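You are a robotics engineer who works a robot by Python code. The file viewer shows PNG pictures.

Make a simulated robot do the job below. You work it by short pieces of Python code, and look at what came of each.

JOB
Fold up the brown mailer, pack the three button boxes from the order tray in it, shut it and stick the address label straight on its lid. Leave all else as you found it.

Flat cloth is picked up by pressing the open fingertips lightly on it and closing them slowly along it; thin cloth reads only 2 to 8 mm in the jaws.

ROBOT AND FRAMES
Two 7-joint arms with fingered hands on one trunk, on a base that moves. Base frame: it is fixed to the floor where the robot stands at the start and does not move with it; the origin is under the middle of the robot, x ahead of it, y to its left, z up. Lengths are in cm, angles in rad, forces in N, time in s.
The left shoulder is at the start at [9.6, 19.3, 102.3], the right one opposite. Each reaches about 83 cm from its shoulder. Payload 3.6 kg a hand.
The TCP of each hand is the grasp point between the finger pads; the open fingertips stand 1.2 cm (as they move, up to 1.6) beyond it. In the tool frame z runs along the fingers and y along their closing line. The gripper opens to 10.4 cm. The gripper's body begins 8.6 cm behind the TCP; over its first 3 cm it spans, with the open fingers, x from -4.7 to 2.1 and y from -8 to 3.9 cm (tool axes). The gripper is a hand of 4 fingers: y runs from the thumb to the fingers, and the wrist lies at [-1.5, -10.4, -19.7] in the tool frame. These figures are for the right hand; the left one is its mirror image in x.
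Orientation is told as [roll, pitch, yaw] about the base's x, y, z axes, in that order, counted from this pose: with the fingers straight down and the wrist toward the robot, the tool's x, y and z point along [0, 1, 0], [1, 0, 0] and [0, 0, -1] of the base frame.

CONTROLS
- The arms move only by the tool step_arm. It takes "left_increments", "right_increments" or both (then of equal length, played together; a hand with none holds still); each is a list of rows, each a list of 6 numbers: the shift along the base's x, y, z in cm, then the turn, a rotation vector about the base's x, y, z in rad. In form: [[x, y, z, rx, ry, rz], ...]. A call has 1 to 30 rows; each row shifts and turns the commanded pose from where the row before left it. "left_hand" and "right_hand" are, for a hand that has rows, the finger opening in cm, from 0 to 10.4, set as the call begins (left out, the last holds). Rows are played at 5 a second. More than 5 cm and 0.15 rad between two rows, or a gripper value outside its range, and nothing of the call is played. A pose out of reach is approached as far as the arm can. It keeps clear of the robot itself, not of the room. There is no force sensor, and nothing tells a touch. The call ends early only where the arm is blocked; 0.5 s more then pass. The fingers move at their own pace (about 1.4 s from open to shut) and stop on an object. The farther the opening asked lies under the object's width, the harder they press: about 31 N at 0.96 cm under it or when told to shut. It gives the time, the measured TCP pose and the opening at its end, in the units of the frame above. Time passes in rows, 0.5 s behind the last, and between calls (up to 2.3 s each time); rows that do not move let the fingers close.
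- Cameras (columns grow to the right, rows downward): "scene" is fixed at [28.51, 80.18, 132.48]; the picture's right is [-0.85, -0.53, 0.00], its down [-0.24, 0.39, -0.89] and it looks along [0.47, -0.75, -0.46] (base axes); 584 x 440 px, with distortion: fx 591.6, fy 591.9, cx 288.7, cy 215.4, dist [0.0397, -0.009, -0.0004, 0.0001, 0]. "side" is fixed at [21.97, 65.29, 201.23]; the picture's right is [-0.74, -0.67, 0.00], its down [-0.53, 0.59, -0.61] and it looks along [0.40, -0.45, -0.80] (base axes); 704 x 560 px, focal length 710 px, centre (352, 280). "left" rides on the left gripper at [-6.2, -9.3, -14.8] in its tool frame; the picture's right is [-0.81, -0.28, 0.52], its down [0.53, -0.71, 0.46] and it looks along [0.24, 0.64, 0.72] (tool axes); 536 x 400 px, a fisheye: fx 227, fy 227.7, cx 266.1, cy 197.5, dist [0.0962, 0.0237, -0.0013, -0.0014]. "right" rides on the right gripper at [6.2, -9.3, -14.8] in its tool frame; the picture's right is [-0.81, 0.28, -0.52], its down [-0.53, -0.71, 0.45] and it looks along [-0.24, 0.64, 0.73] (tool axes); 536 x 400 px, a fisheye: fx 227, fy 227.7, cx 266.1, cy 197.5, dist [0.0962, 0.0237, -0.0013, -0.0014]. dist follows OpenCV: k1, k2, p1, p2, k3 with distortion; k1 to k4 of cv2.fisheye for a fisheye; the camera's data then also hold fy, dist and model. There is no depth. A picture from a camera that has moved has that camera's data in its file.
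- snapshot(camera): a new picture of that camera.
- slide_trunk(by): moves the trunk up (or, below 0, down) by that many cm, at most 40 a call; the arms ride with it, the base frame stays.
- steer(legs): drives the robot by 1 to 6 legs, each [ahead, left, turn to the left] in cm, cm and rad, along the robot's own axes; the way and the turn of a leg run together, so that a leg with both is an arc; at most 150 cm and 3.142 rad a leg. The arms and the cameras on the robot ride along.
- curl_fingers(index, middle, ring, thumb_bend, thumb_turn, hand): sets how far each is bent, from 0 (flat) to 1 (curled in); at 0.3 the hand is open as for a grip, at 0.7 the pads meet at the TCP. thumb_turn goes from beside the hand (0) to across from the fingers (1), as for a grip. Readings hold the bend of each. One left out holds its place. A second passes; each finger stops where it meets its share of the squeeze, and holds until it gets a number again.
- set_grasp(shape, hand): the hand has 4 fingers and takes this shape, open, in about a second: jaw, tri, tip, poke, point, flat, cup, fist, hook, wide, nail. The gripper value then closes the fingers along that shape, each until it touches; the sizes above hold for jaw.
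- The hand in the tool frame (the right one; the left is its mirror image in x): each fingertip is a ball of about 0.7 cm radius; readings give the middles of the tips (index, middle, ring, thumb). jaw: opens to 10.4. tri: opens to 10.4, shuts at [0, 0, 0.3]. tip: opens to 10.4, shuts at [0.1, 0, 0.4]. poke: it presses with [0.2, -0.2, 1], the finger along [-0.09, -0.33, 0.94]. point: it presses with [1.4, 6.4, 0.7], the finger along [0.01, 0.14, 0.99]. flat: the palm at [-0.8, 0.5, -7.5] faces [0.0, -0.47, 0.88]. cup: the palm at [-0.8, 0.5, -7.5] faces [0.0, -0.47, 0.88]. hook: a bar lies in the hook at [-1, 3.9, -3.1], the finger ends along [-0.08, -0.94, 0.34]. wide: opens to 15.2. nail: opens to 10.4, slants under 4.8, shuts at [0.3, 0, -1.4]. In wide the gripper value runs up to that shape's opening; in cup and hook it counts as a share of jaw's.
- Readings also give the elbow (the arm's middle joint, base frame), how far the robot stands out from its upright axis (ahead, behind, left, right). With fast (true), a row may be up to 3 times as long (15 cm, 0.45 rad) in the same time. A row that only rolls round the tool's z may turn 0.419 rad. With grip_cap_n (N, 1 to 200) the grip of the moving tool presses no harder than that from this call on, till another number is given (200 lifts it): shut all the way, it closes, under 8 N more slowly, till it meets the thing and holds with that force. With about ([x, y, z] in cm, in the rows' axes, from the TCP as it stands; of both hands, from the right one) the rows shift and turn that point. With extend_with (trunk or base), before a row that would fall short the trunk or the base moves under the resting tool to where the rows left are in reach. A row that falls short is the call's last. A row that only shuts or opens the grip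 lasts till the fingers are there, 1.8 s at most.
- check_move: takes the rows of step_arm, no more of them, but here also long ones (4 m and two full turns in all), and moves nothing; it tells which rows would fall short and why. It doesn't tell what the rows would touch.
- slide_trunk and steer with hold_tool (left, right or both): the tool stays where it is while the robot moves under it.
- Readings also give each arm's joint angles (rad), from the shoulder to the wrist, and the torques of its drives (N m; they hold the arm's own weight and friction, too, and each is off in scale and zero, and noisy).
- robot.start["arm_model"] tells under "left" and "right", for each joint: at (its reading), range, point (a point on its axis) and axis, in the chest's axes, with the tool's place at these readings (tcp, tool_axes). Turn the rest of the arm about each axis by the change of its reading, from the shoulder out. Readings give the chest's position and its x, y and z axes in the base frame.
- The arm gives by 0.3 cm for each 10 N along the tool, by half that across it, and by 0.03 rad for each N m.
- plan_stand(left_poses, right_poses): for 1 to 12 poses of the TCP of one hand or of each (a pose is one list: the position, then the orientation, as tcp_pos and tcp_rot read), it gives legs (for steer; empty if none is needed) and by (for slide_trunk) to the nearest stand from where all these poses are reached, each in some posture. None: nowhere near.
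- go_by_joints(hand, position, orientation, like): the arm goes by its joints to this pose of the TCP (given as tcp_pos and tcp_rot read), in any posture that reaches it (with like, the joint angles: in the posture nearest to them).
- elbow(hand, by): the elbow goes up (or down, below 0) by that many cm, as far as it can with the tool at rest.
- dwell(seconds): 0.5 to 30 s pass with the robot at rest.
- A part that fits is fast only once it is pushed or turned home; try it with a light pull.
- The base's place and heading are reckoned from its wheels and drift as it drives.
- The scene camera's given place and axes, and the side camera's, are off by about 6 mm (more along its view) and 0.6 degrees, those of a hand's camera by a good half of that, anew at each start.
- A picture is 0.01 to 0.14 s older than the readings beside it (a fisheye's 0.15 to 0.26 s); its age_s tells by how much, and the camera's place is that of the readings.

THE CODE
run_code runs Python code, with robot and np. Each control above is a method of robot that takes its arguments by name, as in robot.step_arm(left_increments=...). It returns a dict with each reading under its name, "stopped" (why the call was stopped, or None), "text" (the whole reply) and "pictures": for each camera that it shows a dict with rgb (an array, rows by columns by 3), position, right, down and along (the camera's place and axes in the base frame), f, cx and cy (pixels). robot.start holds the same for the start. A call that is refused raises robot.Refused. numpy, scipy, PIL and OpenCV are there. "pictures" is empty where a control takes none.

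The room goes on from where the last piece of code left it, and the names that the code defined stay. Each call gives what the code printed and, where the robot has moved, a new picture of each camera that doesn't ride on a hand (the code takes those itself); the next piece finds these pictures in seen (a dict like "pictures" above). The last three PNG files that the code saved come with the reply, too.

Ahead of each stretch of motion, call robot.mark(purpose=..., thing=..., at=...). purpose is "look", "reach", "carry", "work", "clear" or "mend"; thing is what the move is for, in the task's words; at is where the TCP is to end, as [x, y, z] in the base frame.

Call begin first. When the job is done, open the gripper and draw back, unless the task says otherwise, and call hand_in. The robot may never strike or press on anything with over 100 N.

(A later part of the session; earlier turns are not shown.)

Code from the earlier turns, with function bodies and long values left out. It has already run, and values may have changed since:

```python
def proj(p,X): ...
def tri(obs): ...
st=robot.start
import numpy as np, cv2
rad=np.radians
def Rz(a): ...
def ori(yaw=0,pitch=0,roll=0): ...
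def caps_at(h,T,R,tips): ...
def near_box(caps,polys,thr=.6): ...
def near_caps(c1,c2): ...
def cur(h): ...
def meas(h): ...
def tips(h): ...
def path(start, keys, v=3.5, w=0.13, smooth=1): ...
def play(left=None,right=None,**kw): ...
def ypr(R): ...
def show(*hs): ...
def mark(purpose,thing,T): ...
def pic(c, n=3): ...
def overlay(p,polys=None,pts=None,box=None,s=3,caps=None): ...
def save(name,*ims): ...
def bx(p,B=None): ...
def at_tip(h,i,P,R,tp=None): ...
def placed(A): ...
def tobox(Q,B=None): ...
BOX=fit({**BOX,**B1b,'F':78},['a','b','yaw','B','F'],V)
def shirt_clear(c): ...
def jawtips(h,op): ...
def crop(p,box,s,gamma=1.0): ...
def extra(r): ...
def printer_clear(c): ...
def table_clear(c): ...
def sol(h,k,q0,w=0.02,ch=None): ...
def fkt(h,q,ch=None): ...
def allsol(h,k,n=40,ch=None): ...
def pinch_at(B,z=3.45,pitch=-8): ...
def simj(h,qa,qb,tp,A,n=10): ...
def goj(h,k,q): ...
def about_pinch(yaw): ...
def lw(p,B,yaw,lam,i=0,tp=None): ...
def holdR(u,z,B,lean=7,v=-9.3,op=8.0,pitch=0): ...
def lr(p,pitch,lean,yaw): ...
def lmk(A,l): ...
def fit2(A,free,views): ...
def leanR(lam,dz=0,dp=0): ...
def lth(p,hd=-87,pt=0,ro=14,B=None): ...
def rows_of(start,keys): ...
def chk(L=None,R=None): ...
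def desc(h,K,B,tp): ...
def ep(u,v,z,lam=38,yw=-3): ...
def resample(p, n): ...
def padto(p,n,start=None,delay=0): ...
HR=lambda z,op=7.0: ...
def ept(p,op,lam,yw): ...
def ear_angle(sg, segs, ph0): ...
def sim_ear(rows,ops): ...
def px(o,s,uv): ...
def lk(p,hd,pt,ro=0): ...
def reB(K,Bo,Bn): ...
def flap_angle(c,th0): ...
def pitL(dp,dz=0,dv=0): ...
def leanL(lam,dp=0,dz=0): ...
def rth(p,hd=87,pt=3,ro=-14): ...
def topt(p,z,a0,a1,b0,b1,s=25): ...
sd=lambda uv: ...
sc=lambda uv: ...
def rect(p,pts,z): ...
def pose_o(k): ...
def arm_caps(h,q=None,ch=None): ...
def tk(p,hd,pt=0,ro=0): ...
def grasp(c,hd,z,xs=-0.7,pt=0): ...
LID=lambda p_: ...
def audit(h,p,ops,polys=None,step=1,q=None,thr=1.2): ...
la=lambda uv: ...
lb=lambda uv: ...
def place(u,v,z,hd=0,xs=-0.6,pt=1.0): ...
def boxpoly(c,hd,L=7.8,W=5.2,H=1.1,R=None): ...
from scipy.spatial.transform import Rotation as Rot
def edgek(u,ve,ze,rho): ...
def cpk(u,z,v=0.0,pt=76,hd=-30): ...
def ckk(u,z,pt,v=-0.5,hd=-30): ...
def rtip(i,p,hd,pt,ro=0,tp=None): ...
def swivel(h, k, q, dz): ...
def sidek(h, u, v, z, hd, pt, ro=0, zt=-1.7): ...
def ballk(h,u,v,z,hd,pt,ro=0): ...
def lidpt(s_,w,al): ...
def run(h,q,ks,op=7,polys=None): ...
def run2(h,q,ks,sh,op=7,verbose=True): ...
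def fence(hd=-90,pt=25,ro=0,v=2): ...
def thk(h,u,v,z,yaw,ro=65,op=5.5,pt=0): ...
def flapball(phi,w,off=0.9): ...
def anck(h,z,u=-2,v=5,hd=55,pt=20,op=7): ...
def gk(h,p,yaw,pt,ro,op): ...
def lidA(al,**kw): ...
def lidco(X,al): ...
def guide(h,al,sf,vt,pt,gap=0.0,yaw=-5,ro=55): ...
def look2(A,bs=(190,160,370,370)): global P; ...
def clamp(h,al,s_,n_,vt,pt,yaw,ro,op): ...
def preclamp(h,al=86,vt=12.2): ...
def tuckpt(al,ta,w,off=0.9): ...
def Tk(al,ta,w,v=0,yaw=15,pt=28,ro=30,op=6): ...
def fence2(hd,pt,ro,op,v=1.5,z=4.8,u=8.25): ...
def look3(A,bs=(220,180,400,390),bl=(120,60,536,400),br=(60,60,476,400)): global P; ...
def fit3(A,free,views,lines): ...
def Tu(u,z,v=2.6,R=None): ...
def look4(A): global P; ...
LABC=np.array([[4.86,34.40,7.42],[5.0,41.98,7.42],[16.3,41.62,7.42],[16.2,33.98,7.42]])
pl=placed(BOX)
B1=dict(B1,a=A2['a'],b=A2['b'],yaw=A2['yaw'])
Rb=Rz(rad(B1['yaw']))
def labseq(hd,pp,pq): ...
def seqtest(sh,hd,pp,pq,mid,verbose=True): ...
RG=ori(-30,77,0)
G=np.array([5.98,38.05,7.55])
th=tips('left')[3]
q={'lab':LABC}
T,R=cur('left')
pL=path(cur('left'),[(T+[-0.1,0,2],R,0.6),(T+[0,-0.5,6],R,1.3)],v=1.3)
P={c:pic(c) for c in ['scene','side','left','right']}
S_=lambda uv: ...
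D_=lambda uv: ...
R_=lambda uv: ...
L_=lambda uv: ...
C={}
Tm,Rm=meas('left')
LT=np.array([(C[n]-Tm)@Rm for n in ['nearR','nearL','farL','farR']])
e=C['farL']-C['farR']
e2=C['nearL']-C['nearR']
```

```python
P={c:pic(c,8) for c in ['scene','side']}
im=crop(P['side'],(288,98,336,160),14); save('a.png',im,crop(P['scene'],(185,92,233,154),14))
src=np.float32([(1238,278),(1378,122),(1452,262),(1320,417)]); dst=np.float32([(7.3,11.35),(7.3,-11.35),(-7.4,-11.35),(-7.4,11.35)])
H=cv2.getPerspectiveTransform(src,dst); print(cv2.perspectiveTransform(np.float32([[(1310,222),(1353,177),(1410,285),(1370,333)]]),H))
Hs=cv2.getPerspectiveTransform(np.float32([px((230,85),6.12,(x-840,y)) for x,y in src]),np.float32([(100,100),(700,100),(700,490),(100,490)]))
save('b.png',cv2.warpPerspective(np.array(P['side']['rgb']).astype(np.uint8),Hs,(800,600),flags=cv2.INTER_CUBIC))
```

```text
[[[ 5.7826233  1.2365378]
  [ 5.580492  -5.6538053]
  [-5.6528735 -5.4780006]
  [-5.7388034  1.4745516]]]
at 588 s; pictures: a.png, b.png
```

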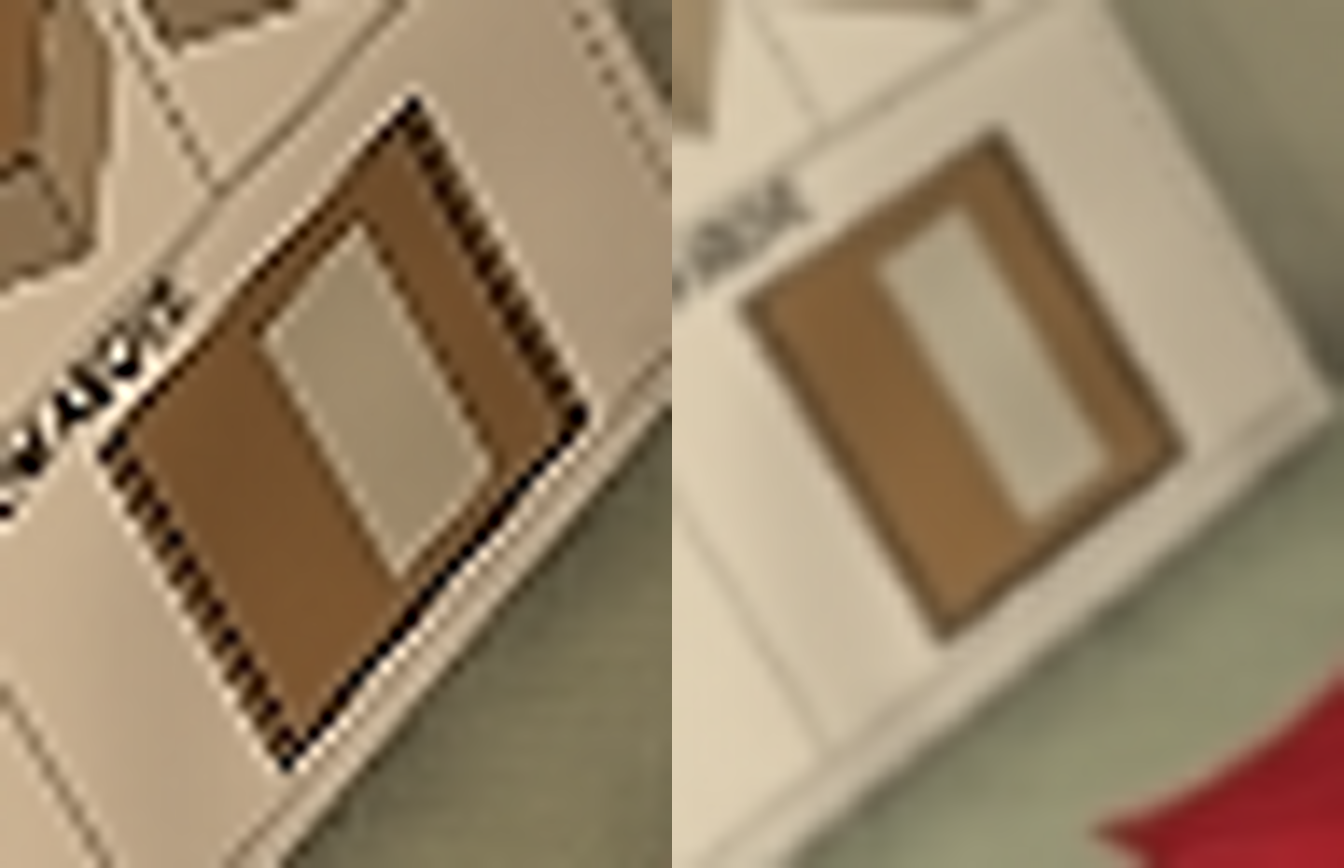

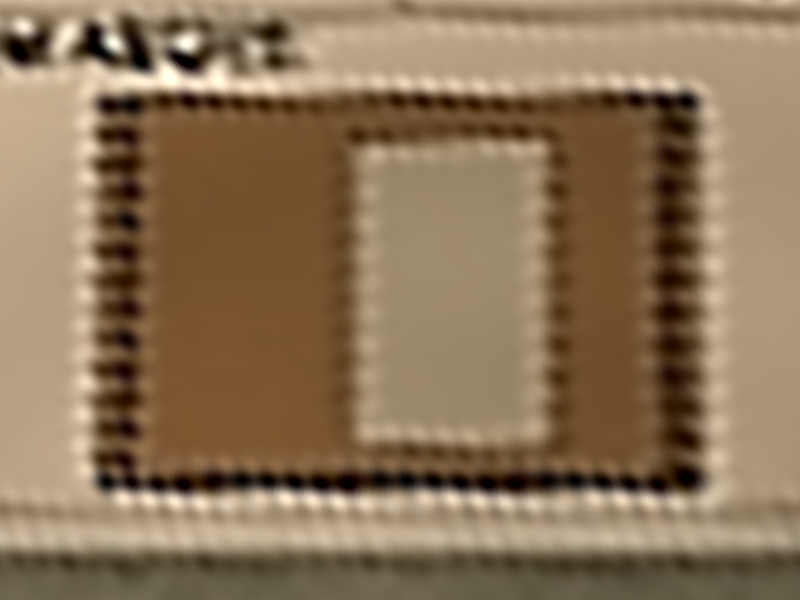

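```python
Tc,Rc=cur('left'); HL=-2.5
def rotax(ax,deg): return Rot.from_rotvec(np.array(ax,float)*rad(deg)).as_matrix()
def layR(dp,dr=-7,dy=0): return Rz(rad(B1['yaw']+dy))@rotax([0,1,0],dp)@rotax([1,0,0],dr)@Rz(rad(-HL))@Rc
LCN=np.mean([C[n] for n in C],axis=0)
PIN=(np.array([5.95,37.55,13.2])-Tm)@Rm   # the label's middle line at the pinch, tool frame
def lay(u,z,dp,v=-2.0,dr=-7,dy=0):
    R=layR(dp,dr,dy); return bx([u,v,z],B1)-R@PIN,R
TLc=np.array(st['left_fingertips'])
for a_ in [(-3.0,13.8,6),(-3.0,11.9,6),(-4.1,9.2,11),(-4.15,8.6,14)]:
    k=lay(*a_); print(a_,np.round(ypr(k[1]),1),np.round([tobox(x,B1) for x in LT@k[1].T+k[0]],1).tolist())
    c=caps_at('left',*k,TLc); print('   ',table_clear(c),near_box(c,pl,1.2))
ks=[cur('left'),(np.array([11,30,16.]),Rc),(np.array([16.5,15,16.]),layR(3)),lay(-3,13.8,6),lay(-3,11.9,6),lay(-4.15,8.6,14)]
qL=run2('left',np.array(st['left_joint angles']),ks,[0,0,0],0.1); cL=caps_at('left',*ks[-1],TLc)+arm_caps('left',qL); print(table_clear(cL))
def prs(u,v,z,hd,pt,ro,op,i=1): return at_tip('right',i,bx([u,v,z],B1),ori(hd+B1['yaw'],pt,ro),jawtips('right',op))
for hd,pt,ro,op in [(50,3,10,3),(40,3,10,3),(60,3,12,3),(45,10,12,1),(55,12,20,0.5)]:
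    k=prs(4.3,-0.6,7.5,hd,pt,ro,op); print(hd,pt,ro,op,np.round([tobox(t,B1) for t in jawtips('right',op)@k[1].T+k[0]],1).tolist())
    q=run2('right',np.array(st['right_joint angles']),[cur('right'),(k[0]+[-3,-8,8],k[1])],[0,0,0],op,False); q=run2('right',q,[k],[0,0,0],op)
    print('     ',near_caps(caps_at('right',*k,jawtips('right',op))+arm_caps('right',q),cL))
```

```text
(-3.0, 13.8, 6) [ 11.8  72.5 -31.1] [[-4.2, -5.6, 14.2], [-3.7, 1.5, 13.2], [5.6, 1.8, 8.9], [5.6, -5.8, 8.5]]
    3.8 {}
(-3.0, 11.9, 6) [ 11.8  72.5 -31.1] [[-4.2, -5.6, 12.3], [-3.7, 1.5, 11.3], [5.6, 1.8, 7.0], [5.6, -5.8, 6.6]]
    1.9 {}
(-4.1, 9.2, 11) [ 11.2  67.5 -30.5] [[-5.2, -5.6, 9.7], [-4.8, 1.5, 8.6], [4.1, 1.8, 3.6], [4.0, -5.8, 3.2]]
    0.8 {}
(-4.15, 8.6, 14) [ 10.9  64.5 -30.2] [[-5.3, -5.6, 9.1], [-4.9, 1.5, 8.1], [3.7, 1.8, 2.6], [3.6, -5.8, 2.2]]
    1.2 {('thumb2', 'lid'): 1.0}
   [ 6.1 37.5 13.5] elb [-29.  61.  28.] [ 1.74  1.49 -2.03  1.98  1.28  1.17 -0.13] m0.53/3 err 0.0 4.5 thumb2
   [11. 30. 16.] elb [-24.  59.  27.] [ 1.79  1.3  -1.96  2.05  1.51  1.05 -0.37] m0.47/4 err 0.0 4.3 flange
   [16.5 15.  16. ] elb [-11.  48.  20.] [ 1.69  0.74 -1.8   1.99  2.05  1.32 -0.94] m0.52/4 err 0.0 6.5 bulge
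   [21.1 -0.8 14.2] elb [-6. 34. 17.] [ 1.67  0.22 -1.72  1.55  2.21  1.31 -1.02] m0.62/2 err 0.0 8.2 elbow
   [21.1 -0.8 12.3] elb [-6. 33. 16.] [ 1.64  0.21 -1.74  1.5   2.18  1.31 -0.97] m0.61/2 err 0.0 8.0 elbow
   [20. -1.  9.] elb [-7. 33. 15.] [ 1.6   0.21 -1.73  1.54  2.27  1.3  -0.99] m0.59/5 err 0.0 7.8 elbow
1.2
50 3 10 3 [[3.0, 0.5, 7.8], [4.3, -0.6, 7.5], [5.7, -1.7, 7.6], [0.6, -3.4, 7.6]]
   [26.1  0.4  8. ] elb [ -4. -15.  24.] [ 1.79  0.25 -0.67  0.67  1.35 -1.39 -0.79] m0.62/6 err 0.0 16.8 bulge
      (3.0, 'thumb2', 'middle2')
40 3 10 3 [[3.2, 0.7, 7.8], [4.3, -0.6, 7.5], [5.5, -1.9, 7.6], [0.2, -2.7, 7.6]]
   [25.9  0.8  8. ] elb [ -6. -17.  21.] [ 1.69  0.33 -0.68  0.93  1.27 -1.32 -0.5 ] m0.69/6 err 0.0 15.5 bulge
      (2.2, 'thumb2', 'middle2')
60 3 12 3 [[2.9, 0.2, 7.9], [4.3, -0.6, 7.5], [5.8, -1.4, 7.6], [1.1, -4.0, 7.7]]
   [26.4  0.1  8. ] elb [ -3. -11.  29.] [ 1.97  0.12 -0.73  0.19  1.46 -1.45 -1.17] m0.16/4 err 0.6 18.1 flange
      (3.8, 'thumb2', 'middle2')
45 10 12 1 [[3.1, 0.5, 7.9], [4.3, -0.6, 7.5], [5.6, -1.8, 7.6], [1.8, -1.7, 7.5]]
   [26.5  1.3  7.9] elb [ -5. -17.  21.] [ 1.69  0.3  -0.61  0.81  1.38 -1.3  -0.72] m0.70/2 err 0.0 14.4 bulge
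      (3.4, 'thumb2', 'middle2')
55 12 20 0.5 [[2.9, 0.2, 8.1], [4.3, -0.6, 7.5], [5.8, -1.5, 7.3], [2.3, -1.7, 7.6]]
   [26.8  1.2  8.1] elb [ -3. -12.  27.] [ 1.93  0.16 -0.77  0.19  1.69 -1.42 -1.14] m0.16/4 err 1.1 15.1 wrist
      (4.1, 'thumb2', 'middle2')
at 588 s; pictures: none, as the robot has not moved
```

```python
kW=prs(4.3,-0.6,7.5,45,6,10,2); kW=(kW[0]+Rb@[-0.5,-9.5,6.5],kW[1])
pL=path(cur('left'),[(np.array([9,32,16.5]),Rc),(np.array([17,15,17.]),layR(3,-4)),(*lay(-3,14.3,6),1.5)],v=2.4)
pR=path(cur('right'),[kW],v=2.2); print(len(pL),len(pR))
n=max(len(pL),len(pR)); pL=padto(pL,n); pR=padto(pR,n)
qL=np.array(st['left_joint angles']); qR=np.array(st['right_joint angles'])
for kl,kr in zip(pL,pR):
    qL=sol('left',kl,qL)[0]; qR=sol('right',kr,qR)[0]
    cl=caps_at('left',*kl,TLc)+arm_caps('left',qL); cr=caps_at('right',*kr,jawtips('right',2))+arm_caps('right',qR)
    lab=LT@kl[1].T+kl[0]
    print(np.round(kl[0],1),np.round(kr[0],1),round(lab[:,2].min(),1),near_box(cr,{'lab':lab},4),near_caps(cl,cr),printer_clear(cl),table_clear(cl),shirt_clear(cr),np.round(qR[3],2))
c=chk(pL,pR); print(c)
```

```text
25 10
[ 6.3 37.  13.8] [12.4 -4.1 15.5] 8.6 {} (26.5, 'upper', 'upper') (4.8, 'thumb2') 8.5 (np.float64(15.6), 'bulge') 1.79
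[ 7.1 35.7 14.5] [13.8 -4.6 15.4] 9.4 {} (26.5, 'upper', 'upper') (5.5, 'thumb2') 8.4 (np.float64(15.3), 'bulge') 1.71
[ 8.  33.8 15.5] [15.7 -5.1 15.2] 10.4 {} (26.5, 'upper', 'upper') (6.2, 'thumb1') 8.4 (np.float64(15.0), 'bulge') 1.6
[ 9.  31.9 16.3] [17.7 -5.7 15.1] 11.1 {} (26.5, 'upper', 'upper') (6.1, 'flange') 8.3 (np.float64(15.1), 'bulge') 1.48
[10.  29.9 16.6] [19.6 -6.2 15. ] 11.4 {} (26.5, 'upper', 'upper') (5.6, 'flange') 8.1 (np.float64(15.5), 'bulge') 1.36
[11.  27.8 16.6] [21.5 -6.8 14.8] 11.4 {} (26.5, 'upper', 'upper') (5.1, 'flange') 7.8 (np.float64(16.1), 'bulge') 1.21
[12.  25.6 16.7] [23.4 -7.4 14.7] 11.5 {} (26.5, 'upper', 'upper') (4.6, 'flange') 7.5 (np.float64(15.8), 'thumb2') 1.05
[13.  23.5 16.8] [25.3 -7.9 14.6] 11.5 {} (26.5, 'upper', 'upper') (4.8, 'flange') 7.2 (np.float64(15.2), 'thumb2') 0.86
[14.  21.4 16.8] [26.7 -8.4 14.5] 11.5 {} (26.5, 'upper', 'upper') (5.3, 'wrist') 7.0 (np.float64(14.9), 'thumb2') 0.67
[15.  19.2 16.9] [27.2 -8.5 14.4] 11.6 {} (26.5, 'upper', 'upper') (5.7, 'wrist') 6.8 (np.float64(14.7), 'thumb2') 0.58
[16.  17.1 16.9] [27.2 -8.5 14.4] 11.6 {} (24.2, 'index2', 'index1') (6.7, 'wrist') 6.7 (np.float64(14.7), 'thumb2') 0.58
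[16.8 15.2 16.9] [27.2 -8.5 14.4] 11.5 {} (22.1, 'index2', 'index1') (6.6, 'bulge') 6.5 (np.float64(14.7), 'thumb2') 0.58
[17.3 13.7 16.8] [27.2 -8.5 14.4] 11.4 {} (20.6, 'index2', 'index1') (6.8, 'bulge') 6.3 (np.float64(14.7), 'thumb2') 0.58
[17.7 12.4 16.6] [27.2 -8.5 14.4] 11.2 {} (19.3, 'index2', 'index1') (6.8, 'bulge') 6.1 (np.float64(14.7), 'thumb2') 0.58
[18.  11.  16.4] [27.2 -8.5 14.4] 11.0 {} (18.0, 'index2', 'index1') (6.9, 'bulge') 5.9 (np.float64(14.7), 'thumb2') 0.58
[18.4  9.7 16.2] [27.2 -8.5 14.4] 10.7 {} (16.7, 'index2', 'index2') (6.9, 'bulge') 5.7 (np.float64(14.7), 'thumb2') 0.58
[18.7  8.4 16. ] [27.2 -8.5 14.4] 10.5 {} (15.4, 'index2', 'index2') (7.1, 'bulge') 5.5 (np.float64(14.7), 'thumb2') 0.58
[19.   7.1 15.8] [27.2 -8.5 14.4] 10.3 {} (14.2, 'index2', 'index2') (7.4, 'bulge') 5.3 (np.float64(14.7), 'thumb2') 0.58
[19.4  5.8 15.6] [27.2 -8.5 14.4] 10.1 {} (12.9, 'index2', 'index2') (7.8, 'bulge') 5.1 (np.float64(14.7), 'thumb2') 0.58
[19.7  4.4 15.5] [27.2 -8.5 14.4] 9.9 {} (11.6, 'index2', 'index2') (8.4, 'bulge') 4.9 (np.float64(14.7), 'thumb2') 0.58
[20.1  3.1 15.3] [27.2 -8.5 14.4] 9.7 {} (10.4, 'index2', 'index2') (8.7, 'fore') 4.7 (np.float64(14.7), 'thumb2') 0.58
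[20.4  1.8 15.1] [27.2 -8.5 14.4] 9.4 {} (9.1, 'index2', 'index2') (8.9, 'elbow') 4.6 (np.float64(14.7), 'thumb2') 0.58
[20.7  0.5 14.9] [27.2 -8.5 14.4] 9.2 {} (7.9, 'index2', 'index2') (8.6, 'elbow') 4.4 (np.float64(14.7), 'thumb2') 0.58
[21.  -0.5 14.7] [27.2 -8.5 14.4] 9.1 {('index2', 'lab'): 4.0} (7.1, 'index2', 'index2') (8.4, 'elbow') 4.3 (np.float64(14.7), 'thumb2') 0.58
[21.1 -0.8 14.7] [27.2 -8.5 14.4] 9.0 {('index2', 'lab'): 3.8} (6.8, 'index2', 'index2') (8.4, 'elbow') 4.3 (np.float64(14.7), 'thumb2') 0.58
['every row is in reach']
at 588 s; pictures: scene, side
```

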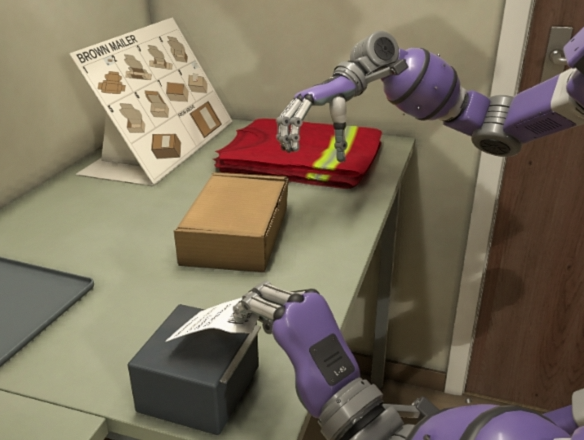

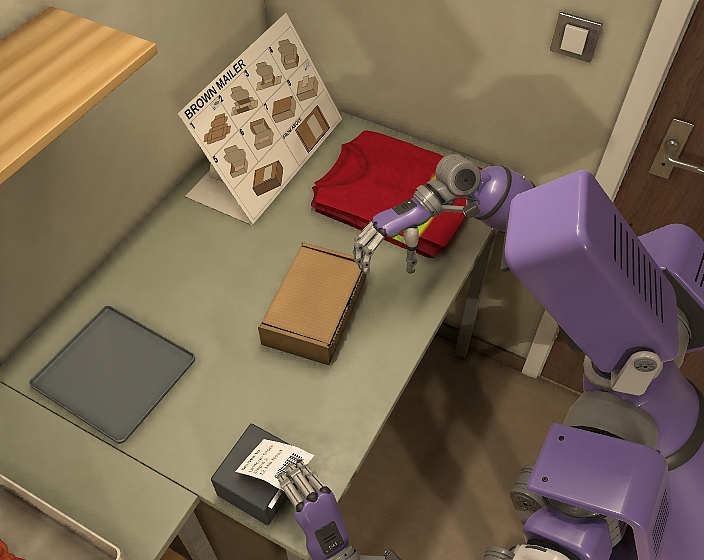

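```python
pL=path(cur('left'),[(np.array([9,32,16.8]),Rc),(np.array([17,15,17.5]),layR(3,-4)),(*lay(-3,14.8,6),2.0)],v=2.4)
pR=path(cur('right'),[kW],v=1.6); n=max(len(pL),len(pR)); pL=padto(pL,n); pR=padto(pR,n)
mark('carry','address label',pL[-1][0])
r=play(left=pL,right=pR,right_hand=2); show('left','right')
P={c:pic(c) for c in ['scene','side','left','right']}
Tm,Rm=meas('left'); q={k:pl[k] for k in ['F','lid','oL','oR']}; q['lab']=LT@Rm.T+Tm
save('a.png',crop(P['scene'],(160,120,320,280),5),crop(P['side'],(245,225,385,365),5.72))
save('b.png',crop(P['left'],(200,150,440,390),3.5,0.8),crop(P['right'],(100,160,340,400),3.5))
save('c.png',overlay(P['right'],q,None,(100,160,340,400),3.5),overlay(P['side'],q,None,(245,225,385,365),6))
```

```text
left tcp [20.92 -0.96 15.16] ypr [ 11.2  72.2 -30.8] err [-0.15 -0.13 -0.02] [ 0.1  0.2 -0.2] open 0.01 wide [0.7, 0.71, 0.72, 0.7, 1.0]
   tips [[21.13, -1.71, 15.35], [21.71, -0.03, 15.19], [21.81, 1.59, 14.89], [20.99, -1.14, 14.37]] tool [[-0.66, 0.2, 0.4], [1.12, 0.32, 0.39], [2.71, 0.16, 0.0], [-0.02, -0.74, 0.33]]
   q [1.698, 0.23, -1.738, 1.583, 2.244, 1.321, -1.028] tq [13.49, -0.5, 6.24, 2.35, -0.6, 0.56, 0.0] elbow [-5. 34. 18.]
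right tcp [27.09 -8.51 14.45] ypr [53.9  6.2  9.9] err [-0.13 -0.    0.03] [ 0.1 -0.2  0. ] open 1.99 jaw [0.63, 0.62, 0.62, 0.62, 1.0]
   tips [[27.56, -6.7, 14.32], [28.94, -7.68, 14.01], [30.32, -8.71, 14.09], [25.99, -9.82, 14.03]] tool [[0.62, 1.71, 0.43], [-1.1, 1.7, 0.45], [-2.78, 1.69, 0.07], [0.07, -1.75, 0.25]]
   q [1.885, 0.386, -0.595, 0.621, 1.389, -1.484, -0.836] tq [17.84, -0.72, 1.4, 5.12, 0.56, 0.45, 0.03] elbow [ -5. -19.  27.]
at 593 s; pictures: scene, side, a.png, b.png, c.png
```

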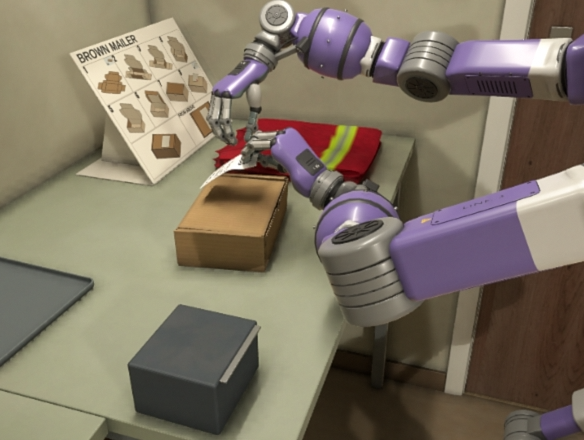

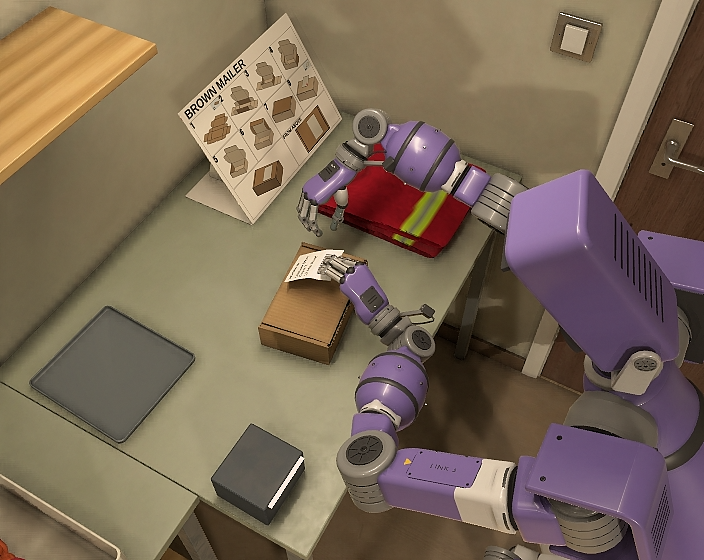

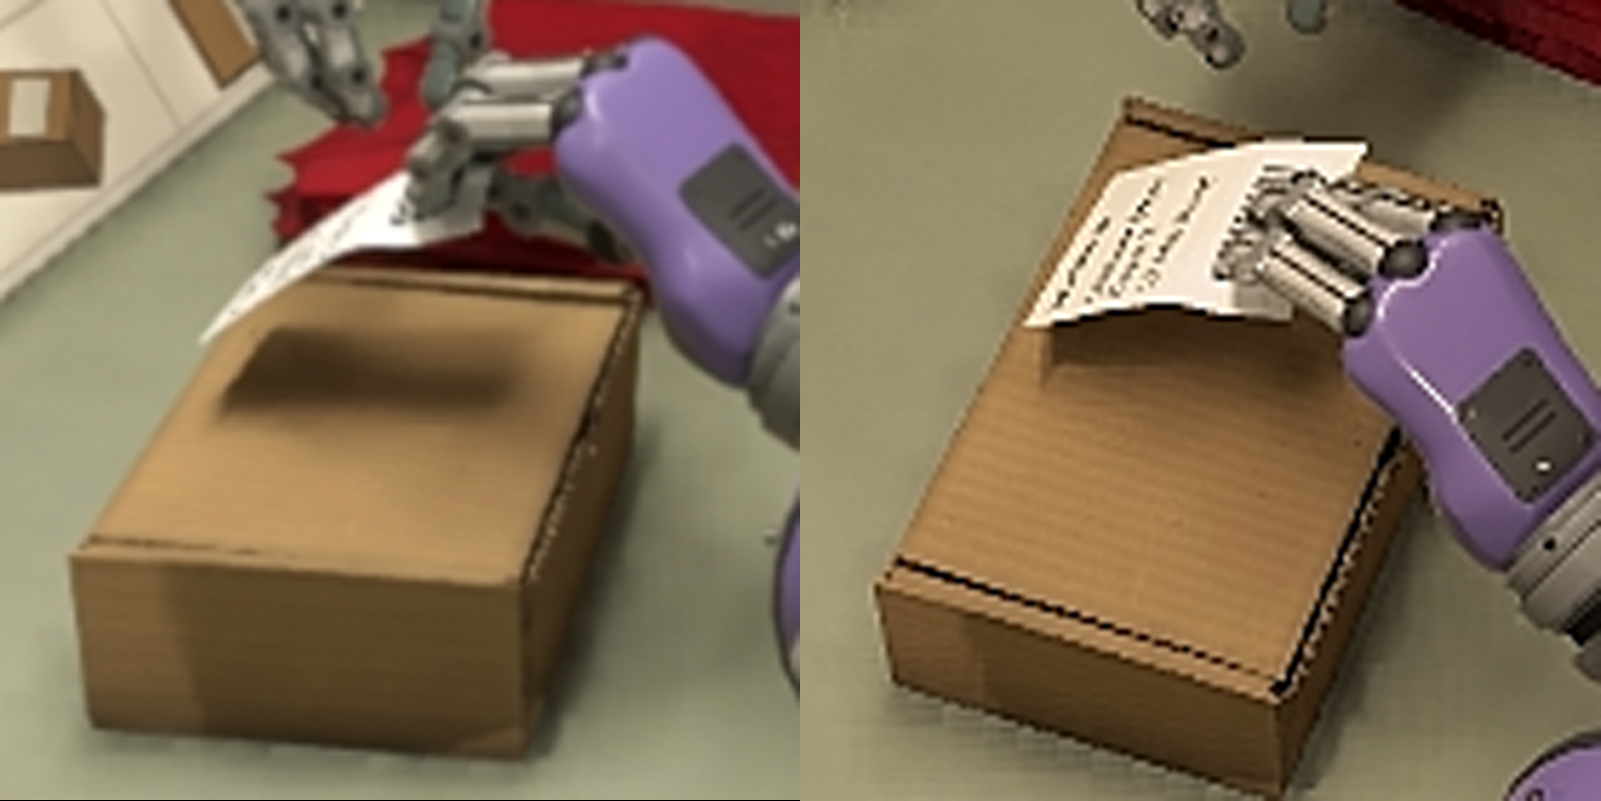

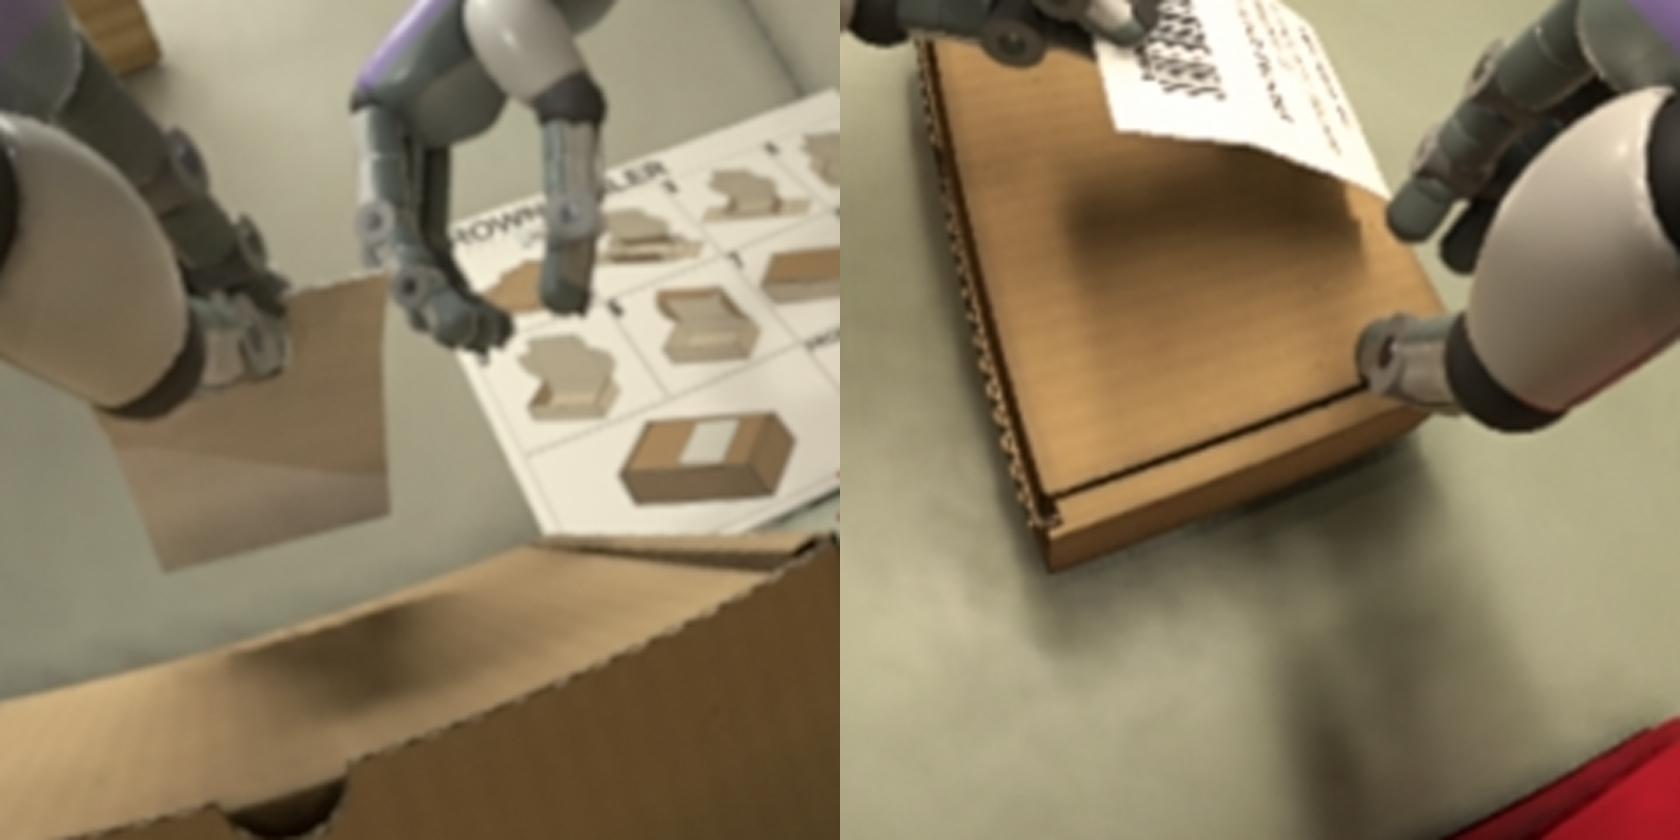

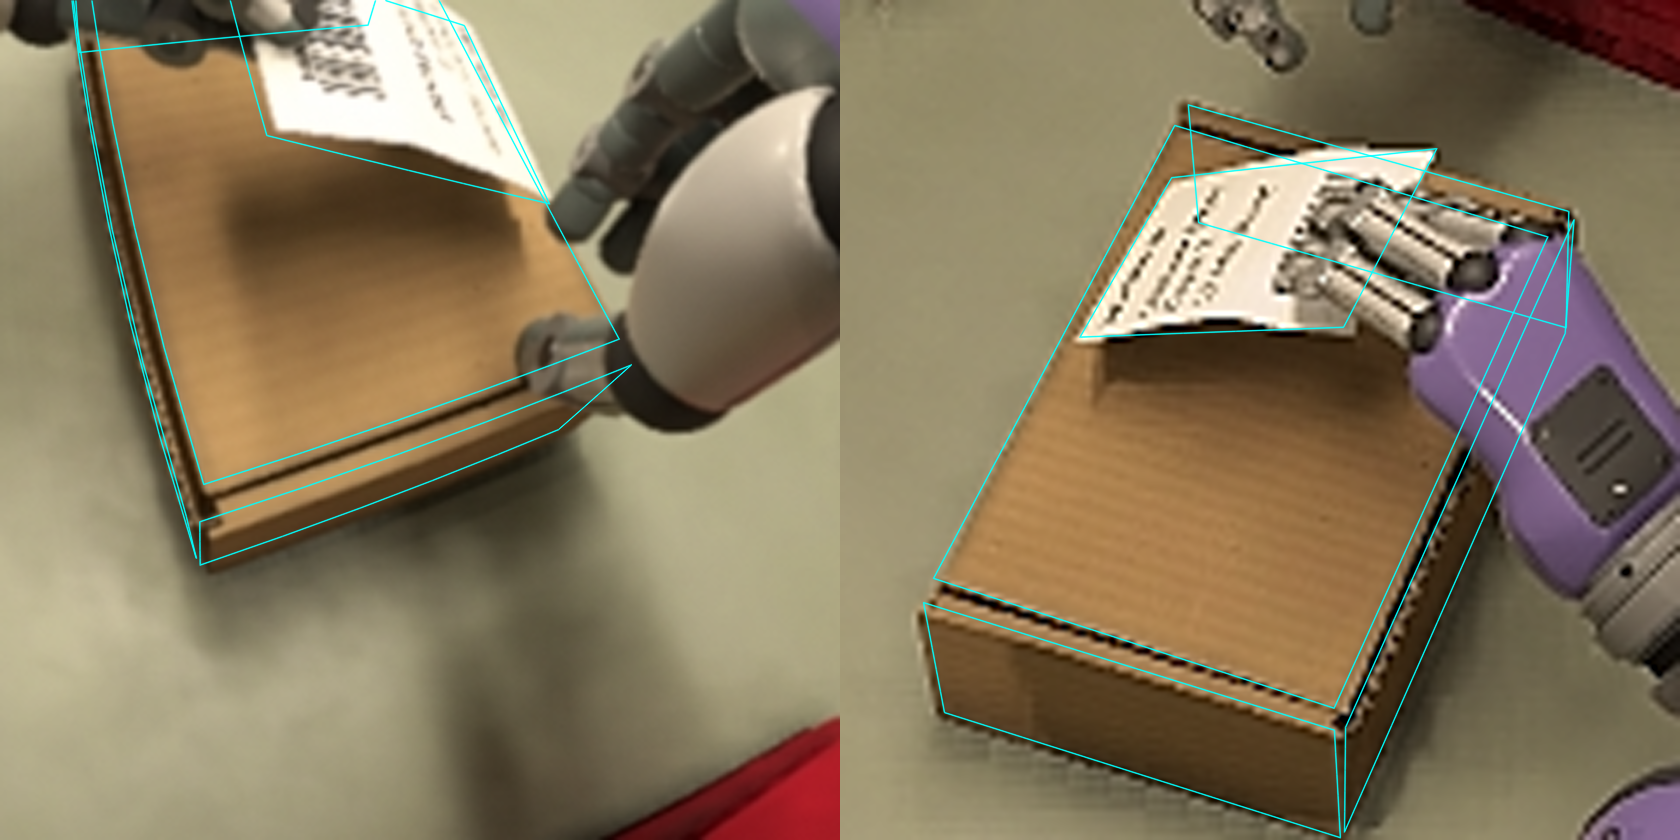

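```python
S_=lambda uv:(P['scene'],px((160,120),5,uv)); D_=lambda uv:(P['side'],px((245,225),5.72,uv)); R_=lambda uv:(P['right'],px((100,160),3.5,uv)); L_=lambda uv:(P['left'],px((200,150),3.5,uv))
V=[(P['side'],(245,225),5.72,[(('oL',1),(482,706)),(('oL',2),(76,587)),(('oR',2),(328,99)),(('oR',1),(700,203))]),
   (P['scene'],(160,120),5,[(('oL',1),(521,586)),(('oL',2),(72,556)),(('oR',1),(640,290))]),
   (P['right'],(100,160),3.5,[(('oR',1),(208,537)),(('oR',0),(208,570))])]
A2=fit3(BOX,['a','b','yaw'],V,[(P['left'],(200,150),3.5,('F',1,2),[(60,828),(400,742),(600,655),(760,578)]),(P['right'],(100,160),3.5,('F',1,2),[(85,90),(130,290),(185,495)])])
BOX.update({k:A2[k] for k in ['a','b','yaw']}); pl=placed(BOX); B1=dict(B1,a=A2['a'],b=A2['b'],yaw=A2['yaw']); Rb=Rz(rad(B1['yaw']))
for n,o in [('nearR',[D_((567,144)),R_((277,130)),L_((388,272))]),('nearL',[S_((480,230)),D_((492,320))]),('farL',[S_((200,345)),D_((225,326)),R_((470,22)),L_((165,574))]),('farR',[D_((313,174)),R_((549,201)),L_((390,513))])]:
    x=tri(o); C[n]=x[0]; print(n,np.round(tobox(x[0],B1),2),np.round(x[1],1).tolist())
print('pinch',np.round(tobox(Tm+Rm@PIN,B1),2),np.round([tobox(t,B1) for t in tips('left')],2).tolist())
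for n in ('nearR','farR','nearL','farL'): print(n,np.round(np.linalg.norm(C[n]-tips('left')[3]),2))
```

```text
{'a': 23.68, 'b': 1.8, 'yaw': 9.62} res [0.33 0.31 0.14 0.32 0.17 0.28 0.31 0.44 0.27 0.06 0.11 0.03 0.06 0.07
 0.14 0.05]
nearR [-4.19 -5.69 14.99] [[-0.7, 0.1], [-1.4, 1.2], [0.1, -1.1]]
nearL [-4.24  1.65 14.31] [[0.5, 0.1], [-0.4, -0.1]]
farL [5.76 1.57 9.58] [[-0.2, -0.5], [-0.5, -0.1], [-1.0, 2.0], [-1.4, -0.8]]
farR [ 5.44 -5.99  9.29] [[-0.1, -0.1], [-0.3, 0.5], [-0.4, -0.1]]
pinch [-3.14 -2.16 14.78] [[-3.1, -3.03, 15.35], [-2.25, -1.47, 15.19], [-1.88, 0.1, 14.89], [-3.15, -2.45, 14.37]]
nearR 3.46
farR 10.59
nearL 4.24
farL 10.89
at 593 s; pictures: none, as the robot has not moved
```

```python
ks=[lay(-2.7,12.1,6,-1.9,-7.5,0.3),lay(-3.42,10.5,11,-1.9,-5.5,0.3),lay(-3.92,8.95,17,-1.9,-2.5,0.3)]
pL=path(cur('left'),ks,v=0.7,smooth=0)
q=np.array(st['left_joint angles'])
for k in pL:
    q=sol('left',k,q)[0]; c=caps_at('left',*k,TLc)+arm_caps('left',q); print(np.round(tobox(k[0]+k[1]@PIN,B1),2),table_clear(c),near_box(c,pl,1.5))
c=chk(pL); print(c)
def looklab():
    global P
    P={c:pic(c) for c in ['scene','side','left','right']}
    save('a.png',crop(P['scene'],(160,120,320,280),5),crop(P['side'],(245,225,385,365),5.72))
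    save('b.png',crop(P['left'],(200,150,440,390),3.5,0.8),crop(P['right'],(100,140,340,380),3.5))
if c==['every row is in reach']:
    mark('carry','address label',pL[-1][0])
    r=play(left=pL); show('left'); looklab()
```

```text
[-2.9  -2.02 14.12] 4.1 {}
[-2.83 -1.98 13.45] 3.4 {}
[-2.77 -1.94 12.77] 2.7 {}
[-2.7 -1.9 12.1] 2.0 {}
[-2.94 -1.9  11.57] 2.1 {}
[-3.18 -1.9  11.03] 2.2 {}
[-3.42 -1.9  10.5 ] 2.4 {}
[-3.59 -1.9   9.98] 2.7 {}
[-3.75 -1.9   9.47] 3.1 {}
[-3.92 -1.9   8.95] 3.4 {('thumb2', 'lid'): 1.3}
['every row is in reach']
left tcp [20.01 -0.88  9.37] ypr [  2.4  61.7 -20.8] err [-0.16 -0.03  0.04] [ 0.1 -0.4 -0.1] open 0.01 wide [0.7, 0.71, 0.72, 0.69, 1.0]
   tips [[20.26, -1.63, 9.48], [20.76, -0.06, 9.36], [20.83, 1.69, 9.06], [19.93, -1.02, 8.58]] tool [[-0.66, 0.2, 0.4], [0.98, 0.36, 0.37], [2.71, 0.16, 0.0], [-0.02, -0.74, 0.33]]
   q [1.644, 0.236, -1.731, 1.604, 2.391, 1.278, -1.094] tq [12.36, -1.35, 6.06, 2.21, -0.78, 0.43, 0.03] elbow [-7. 34. 17.]
at 595 s; pictures: scene, side, a.png, b.png
```

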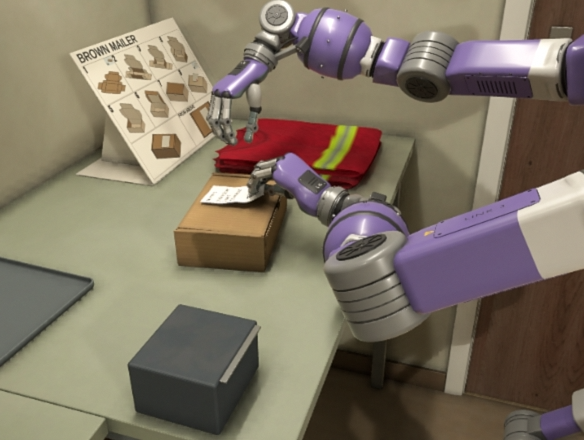

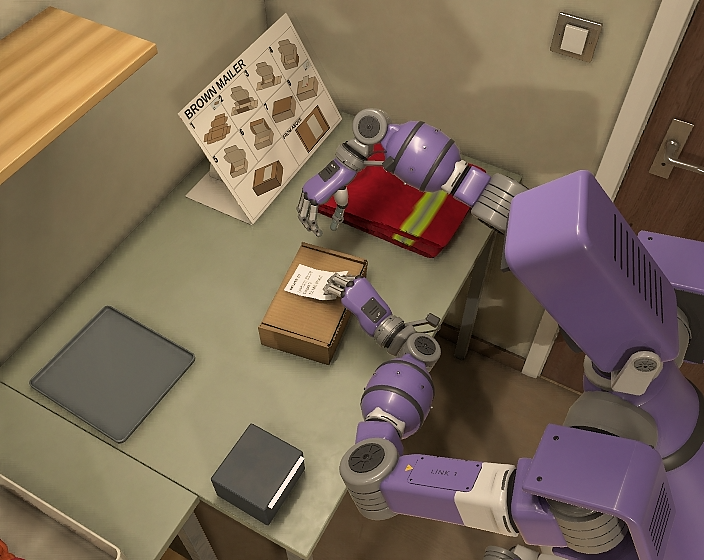

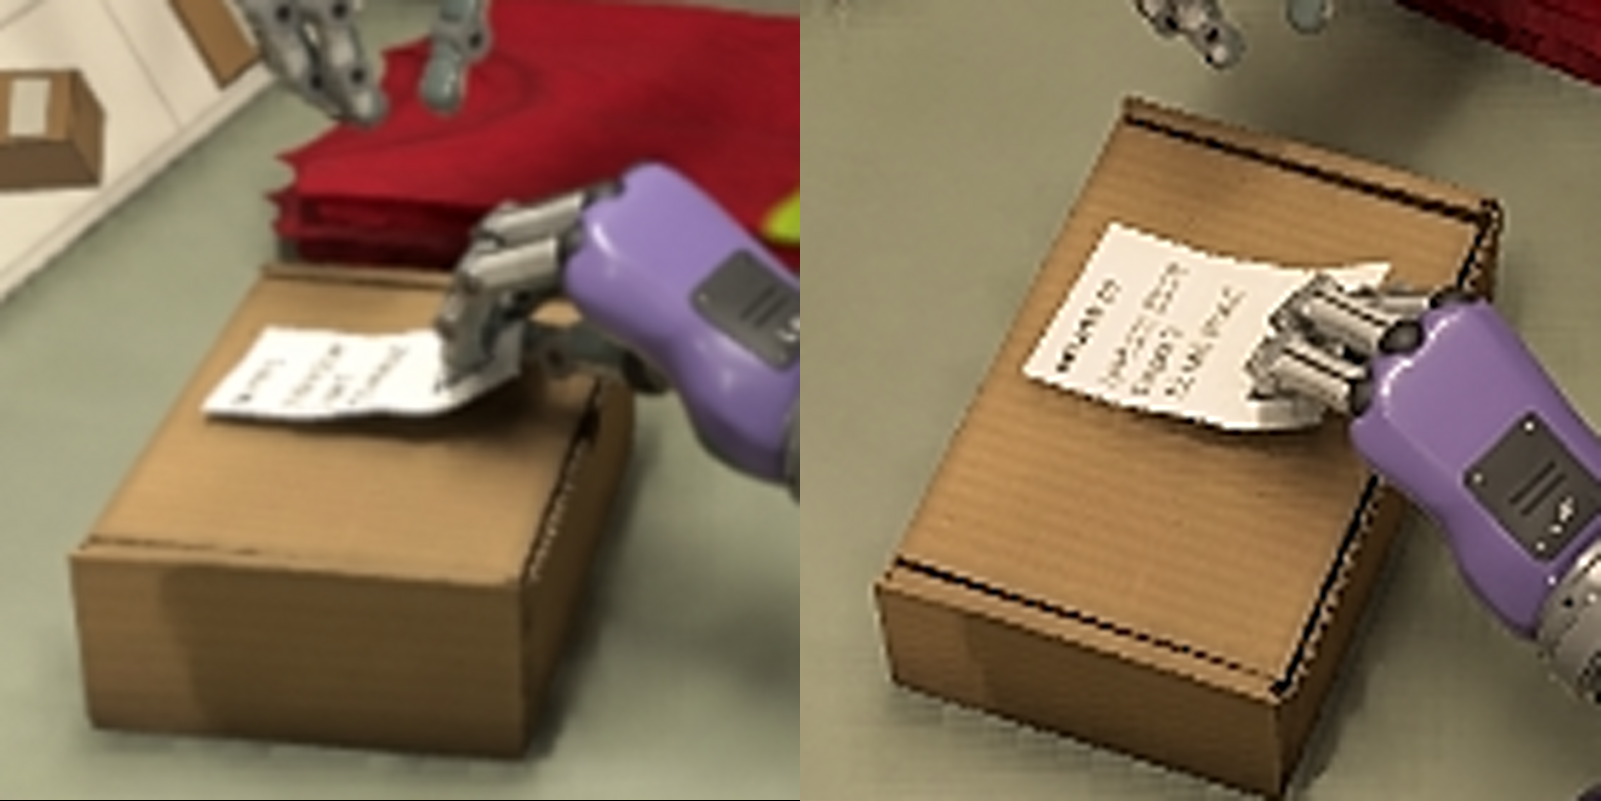

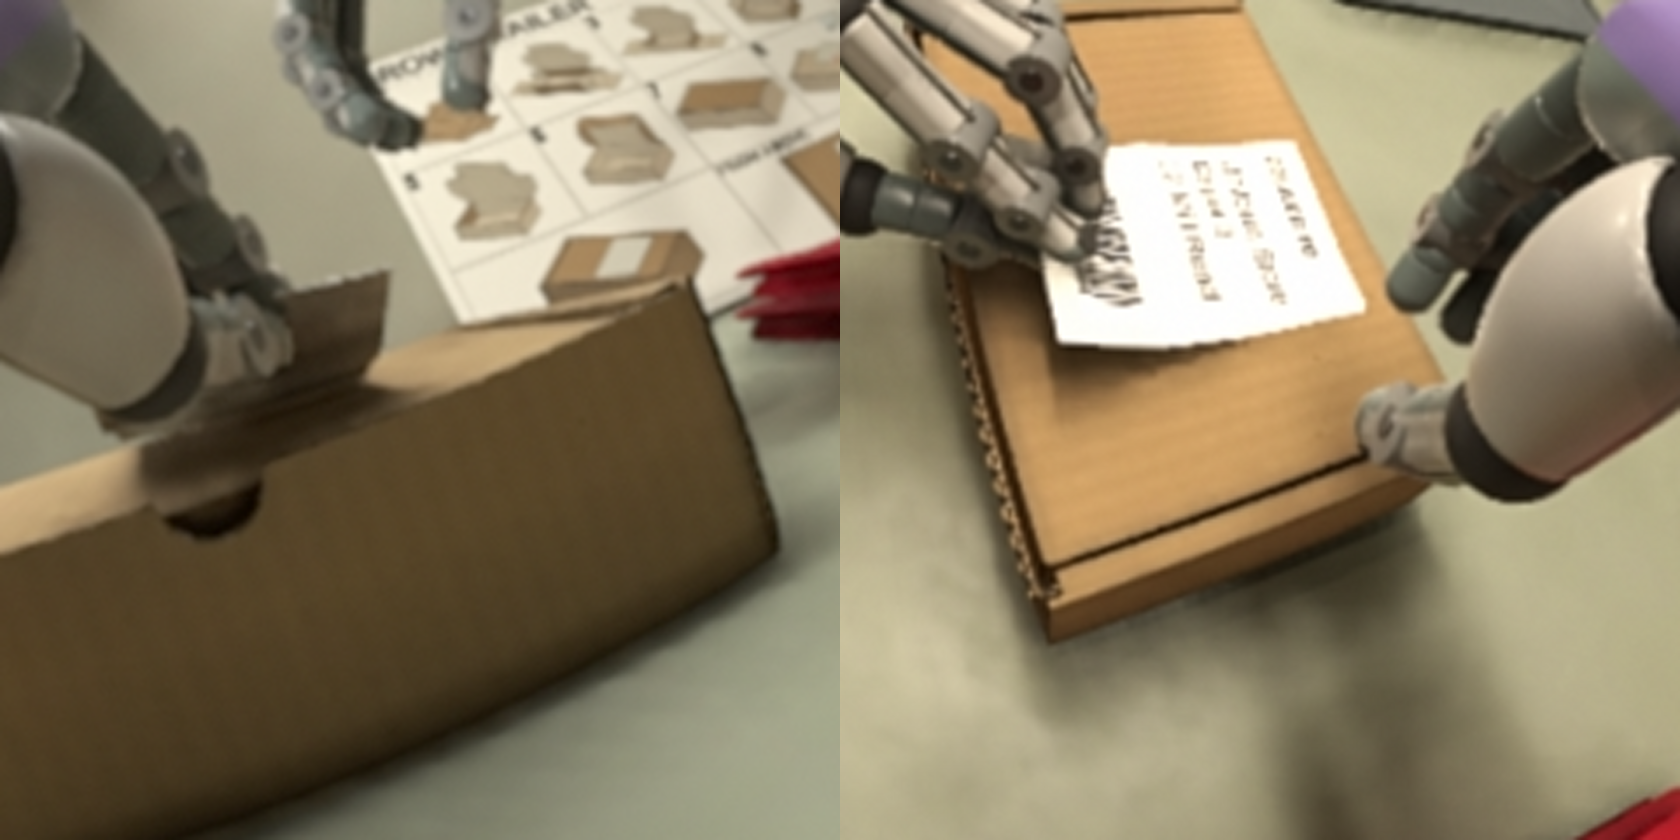

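```python
R_=lambda uv:(P['right'],px((100,140),3.5,uv))
for n,o in [('nearR',[D_((590,263)),R_((219,343)),L_((388,271))]),('farL',[S_((203,411)),D_((223,372)),R_((456,141))]),('farR',[S_((266,327)),D_((313,224)),R_((526,308))]),('midL',[S_((435,417)),D_((428,428))])]:
    x=tri(o); C[n]=x[0]; print(n,np.round(tobox(x[0],B1),2),np.round(x[1],1).tolist())
def topbox(p,z=6.75,s=30):
    us=np.arange(9,-9,-1/s); vs=np.arange(13,-13,-1/s); U,Vv=np.meshgrid(us,vs,indexing='ij')
    X=np.stack([U,Vv,np.full_like(U,z)],-1).reshape(-1,3)@Rb.T+[B1['a'],B1['b'],0]
    uv=np.array(proj(p,X)).reshape(U.shape+(2,)).astype(np.float32)
    im=cv2.remap(np.array(p['rgb']).astype(np.uint8),uv[...,0],uv[...,1],cv2.INTER_CUBIC)
    for u in (7.21,-6.7,5.9,-5.5): cv2.line(im,(0,int((9-u)*s)),(im.shape[1],int((9-u)*s)),(0,255,255),1)
    for v in (10.2,-10.2,1.8,-5.8): cv2.line(im,(int((13-v)*s),0),(int((13-v)*s),im.shape[0]),(0,255,255),1)
    return im
save('a.png',topbox(P['side']),topbox(P['right']))
```

```text
nearR [-5.11 -5.6   9.08] [[-0.3, -0.3], [-0.9, -0.0], [0.1, 0.4]]
farL [5.95 1.65 7.06] [[-0.8, -0.3], [-0.2, -0.4], [-1.5, 0.5]]
farR [ 5.62 -5.82  6.73] [[0.2, 0.2], [-0.4, -0.6], [-0.9, 0.0]]
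midL [-2.17  1.97  7.54] [[-1.5, -0.3], [1.3, 0.3]]
at 595 s; pictures: a.png
```

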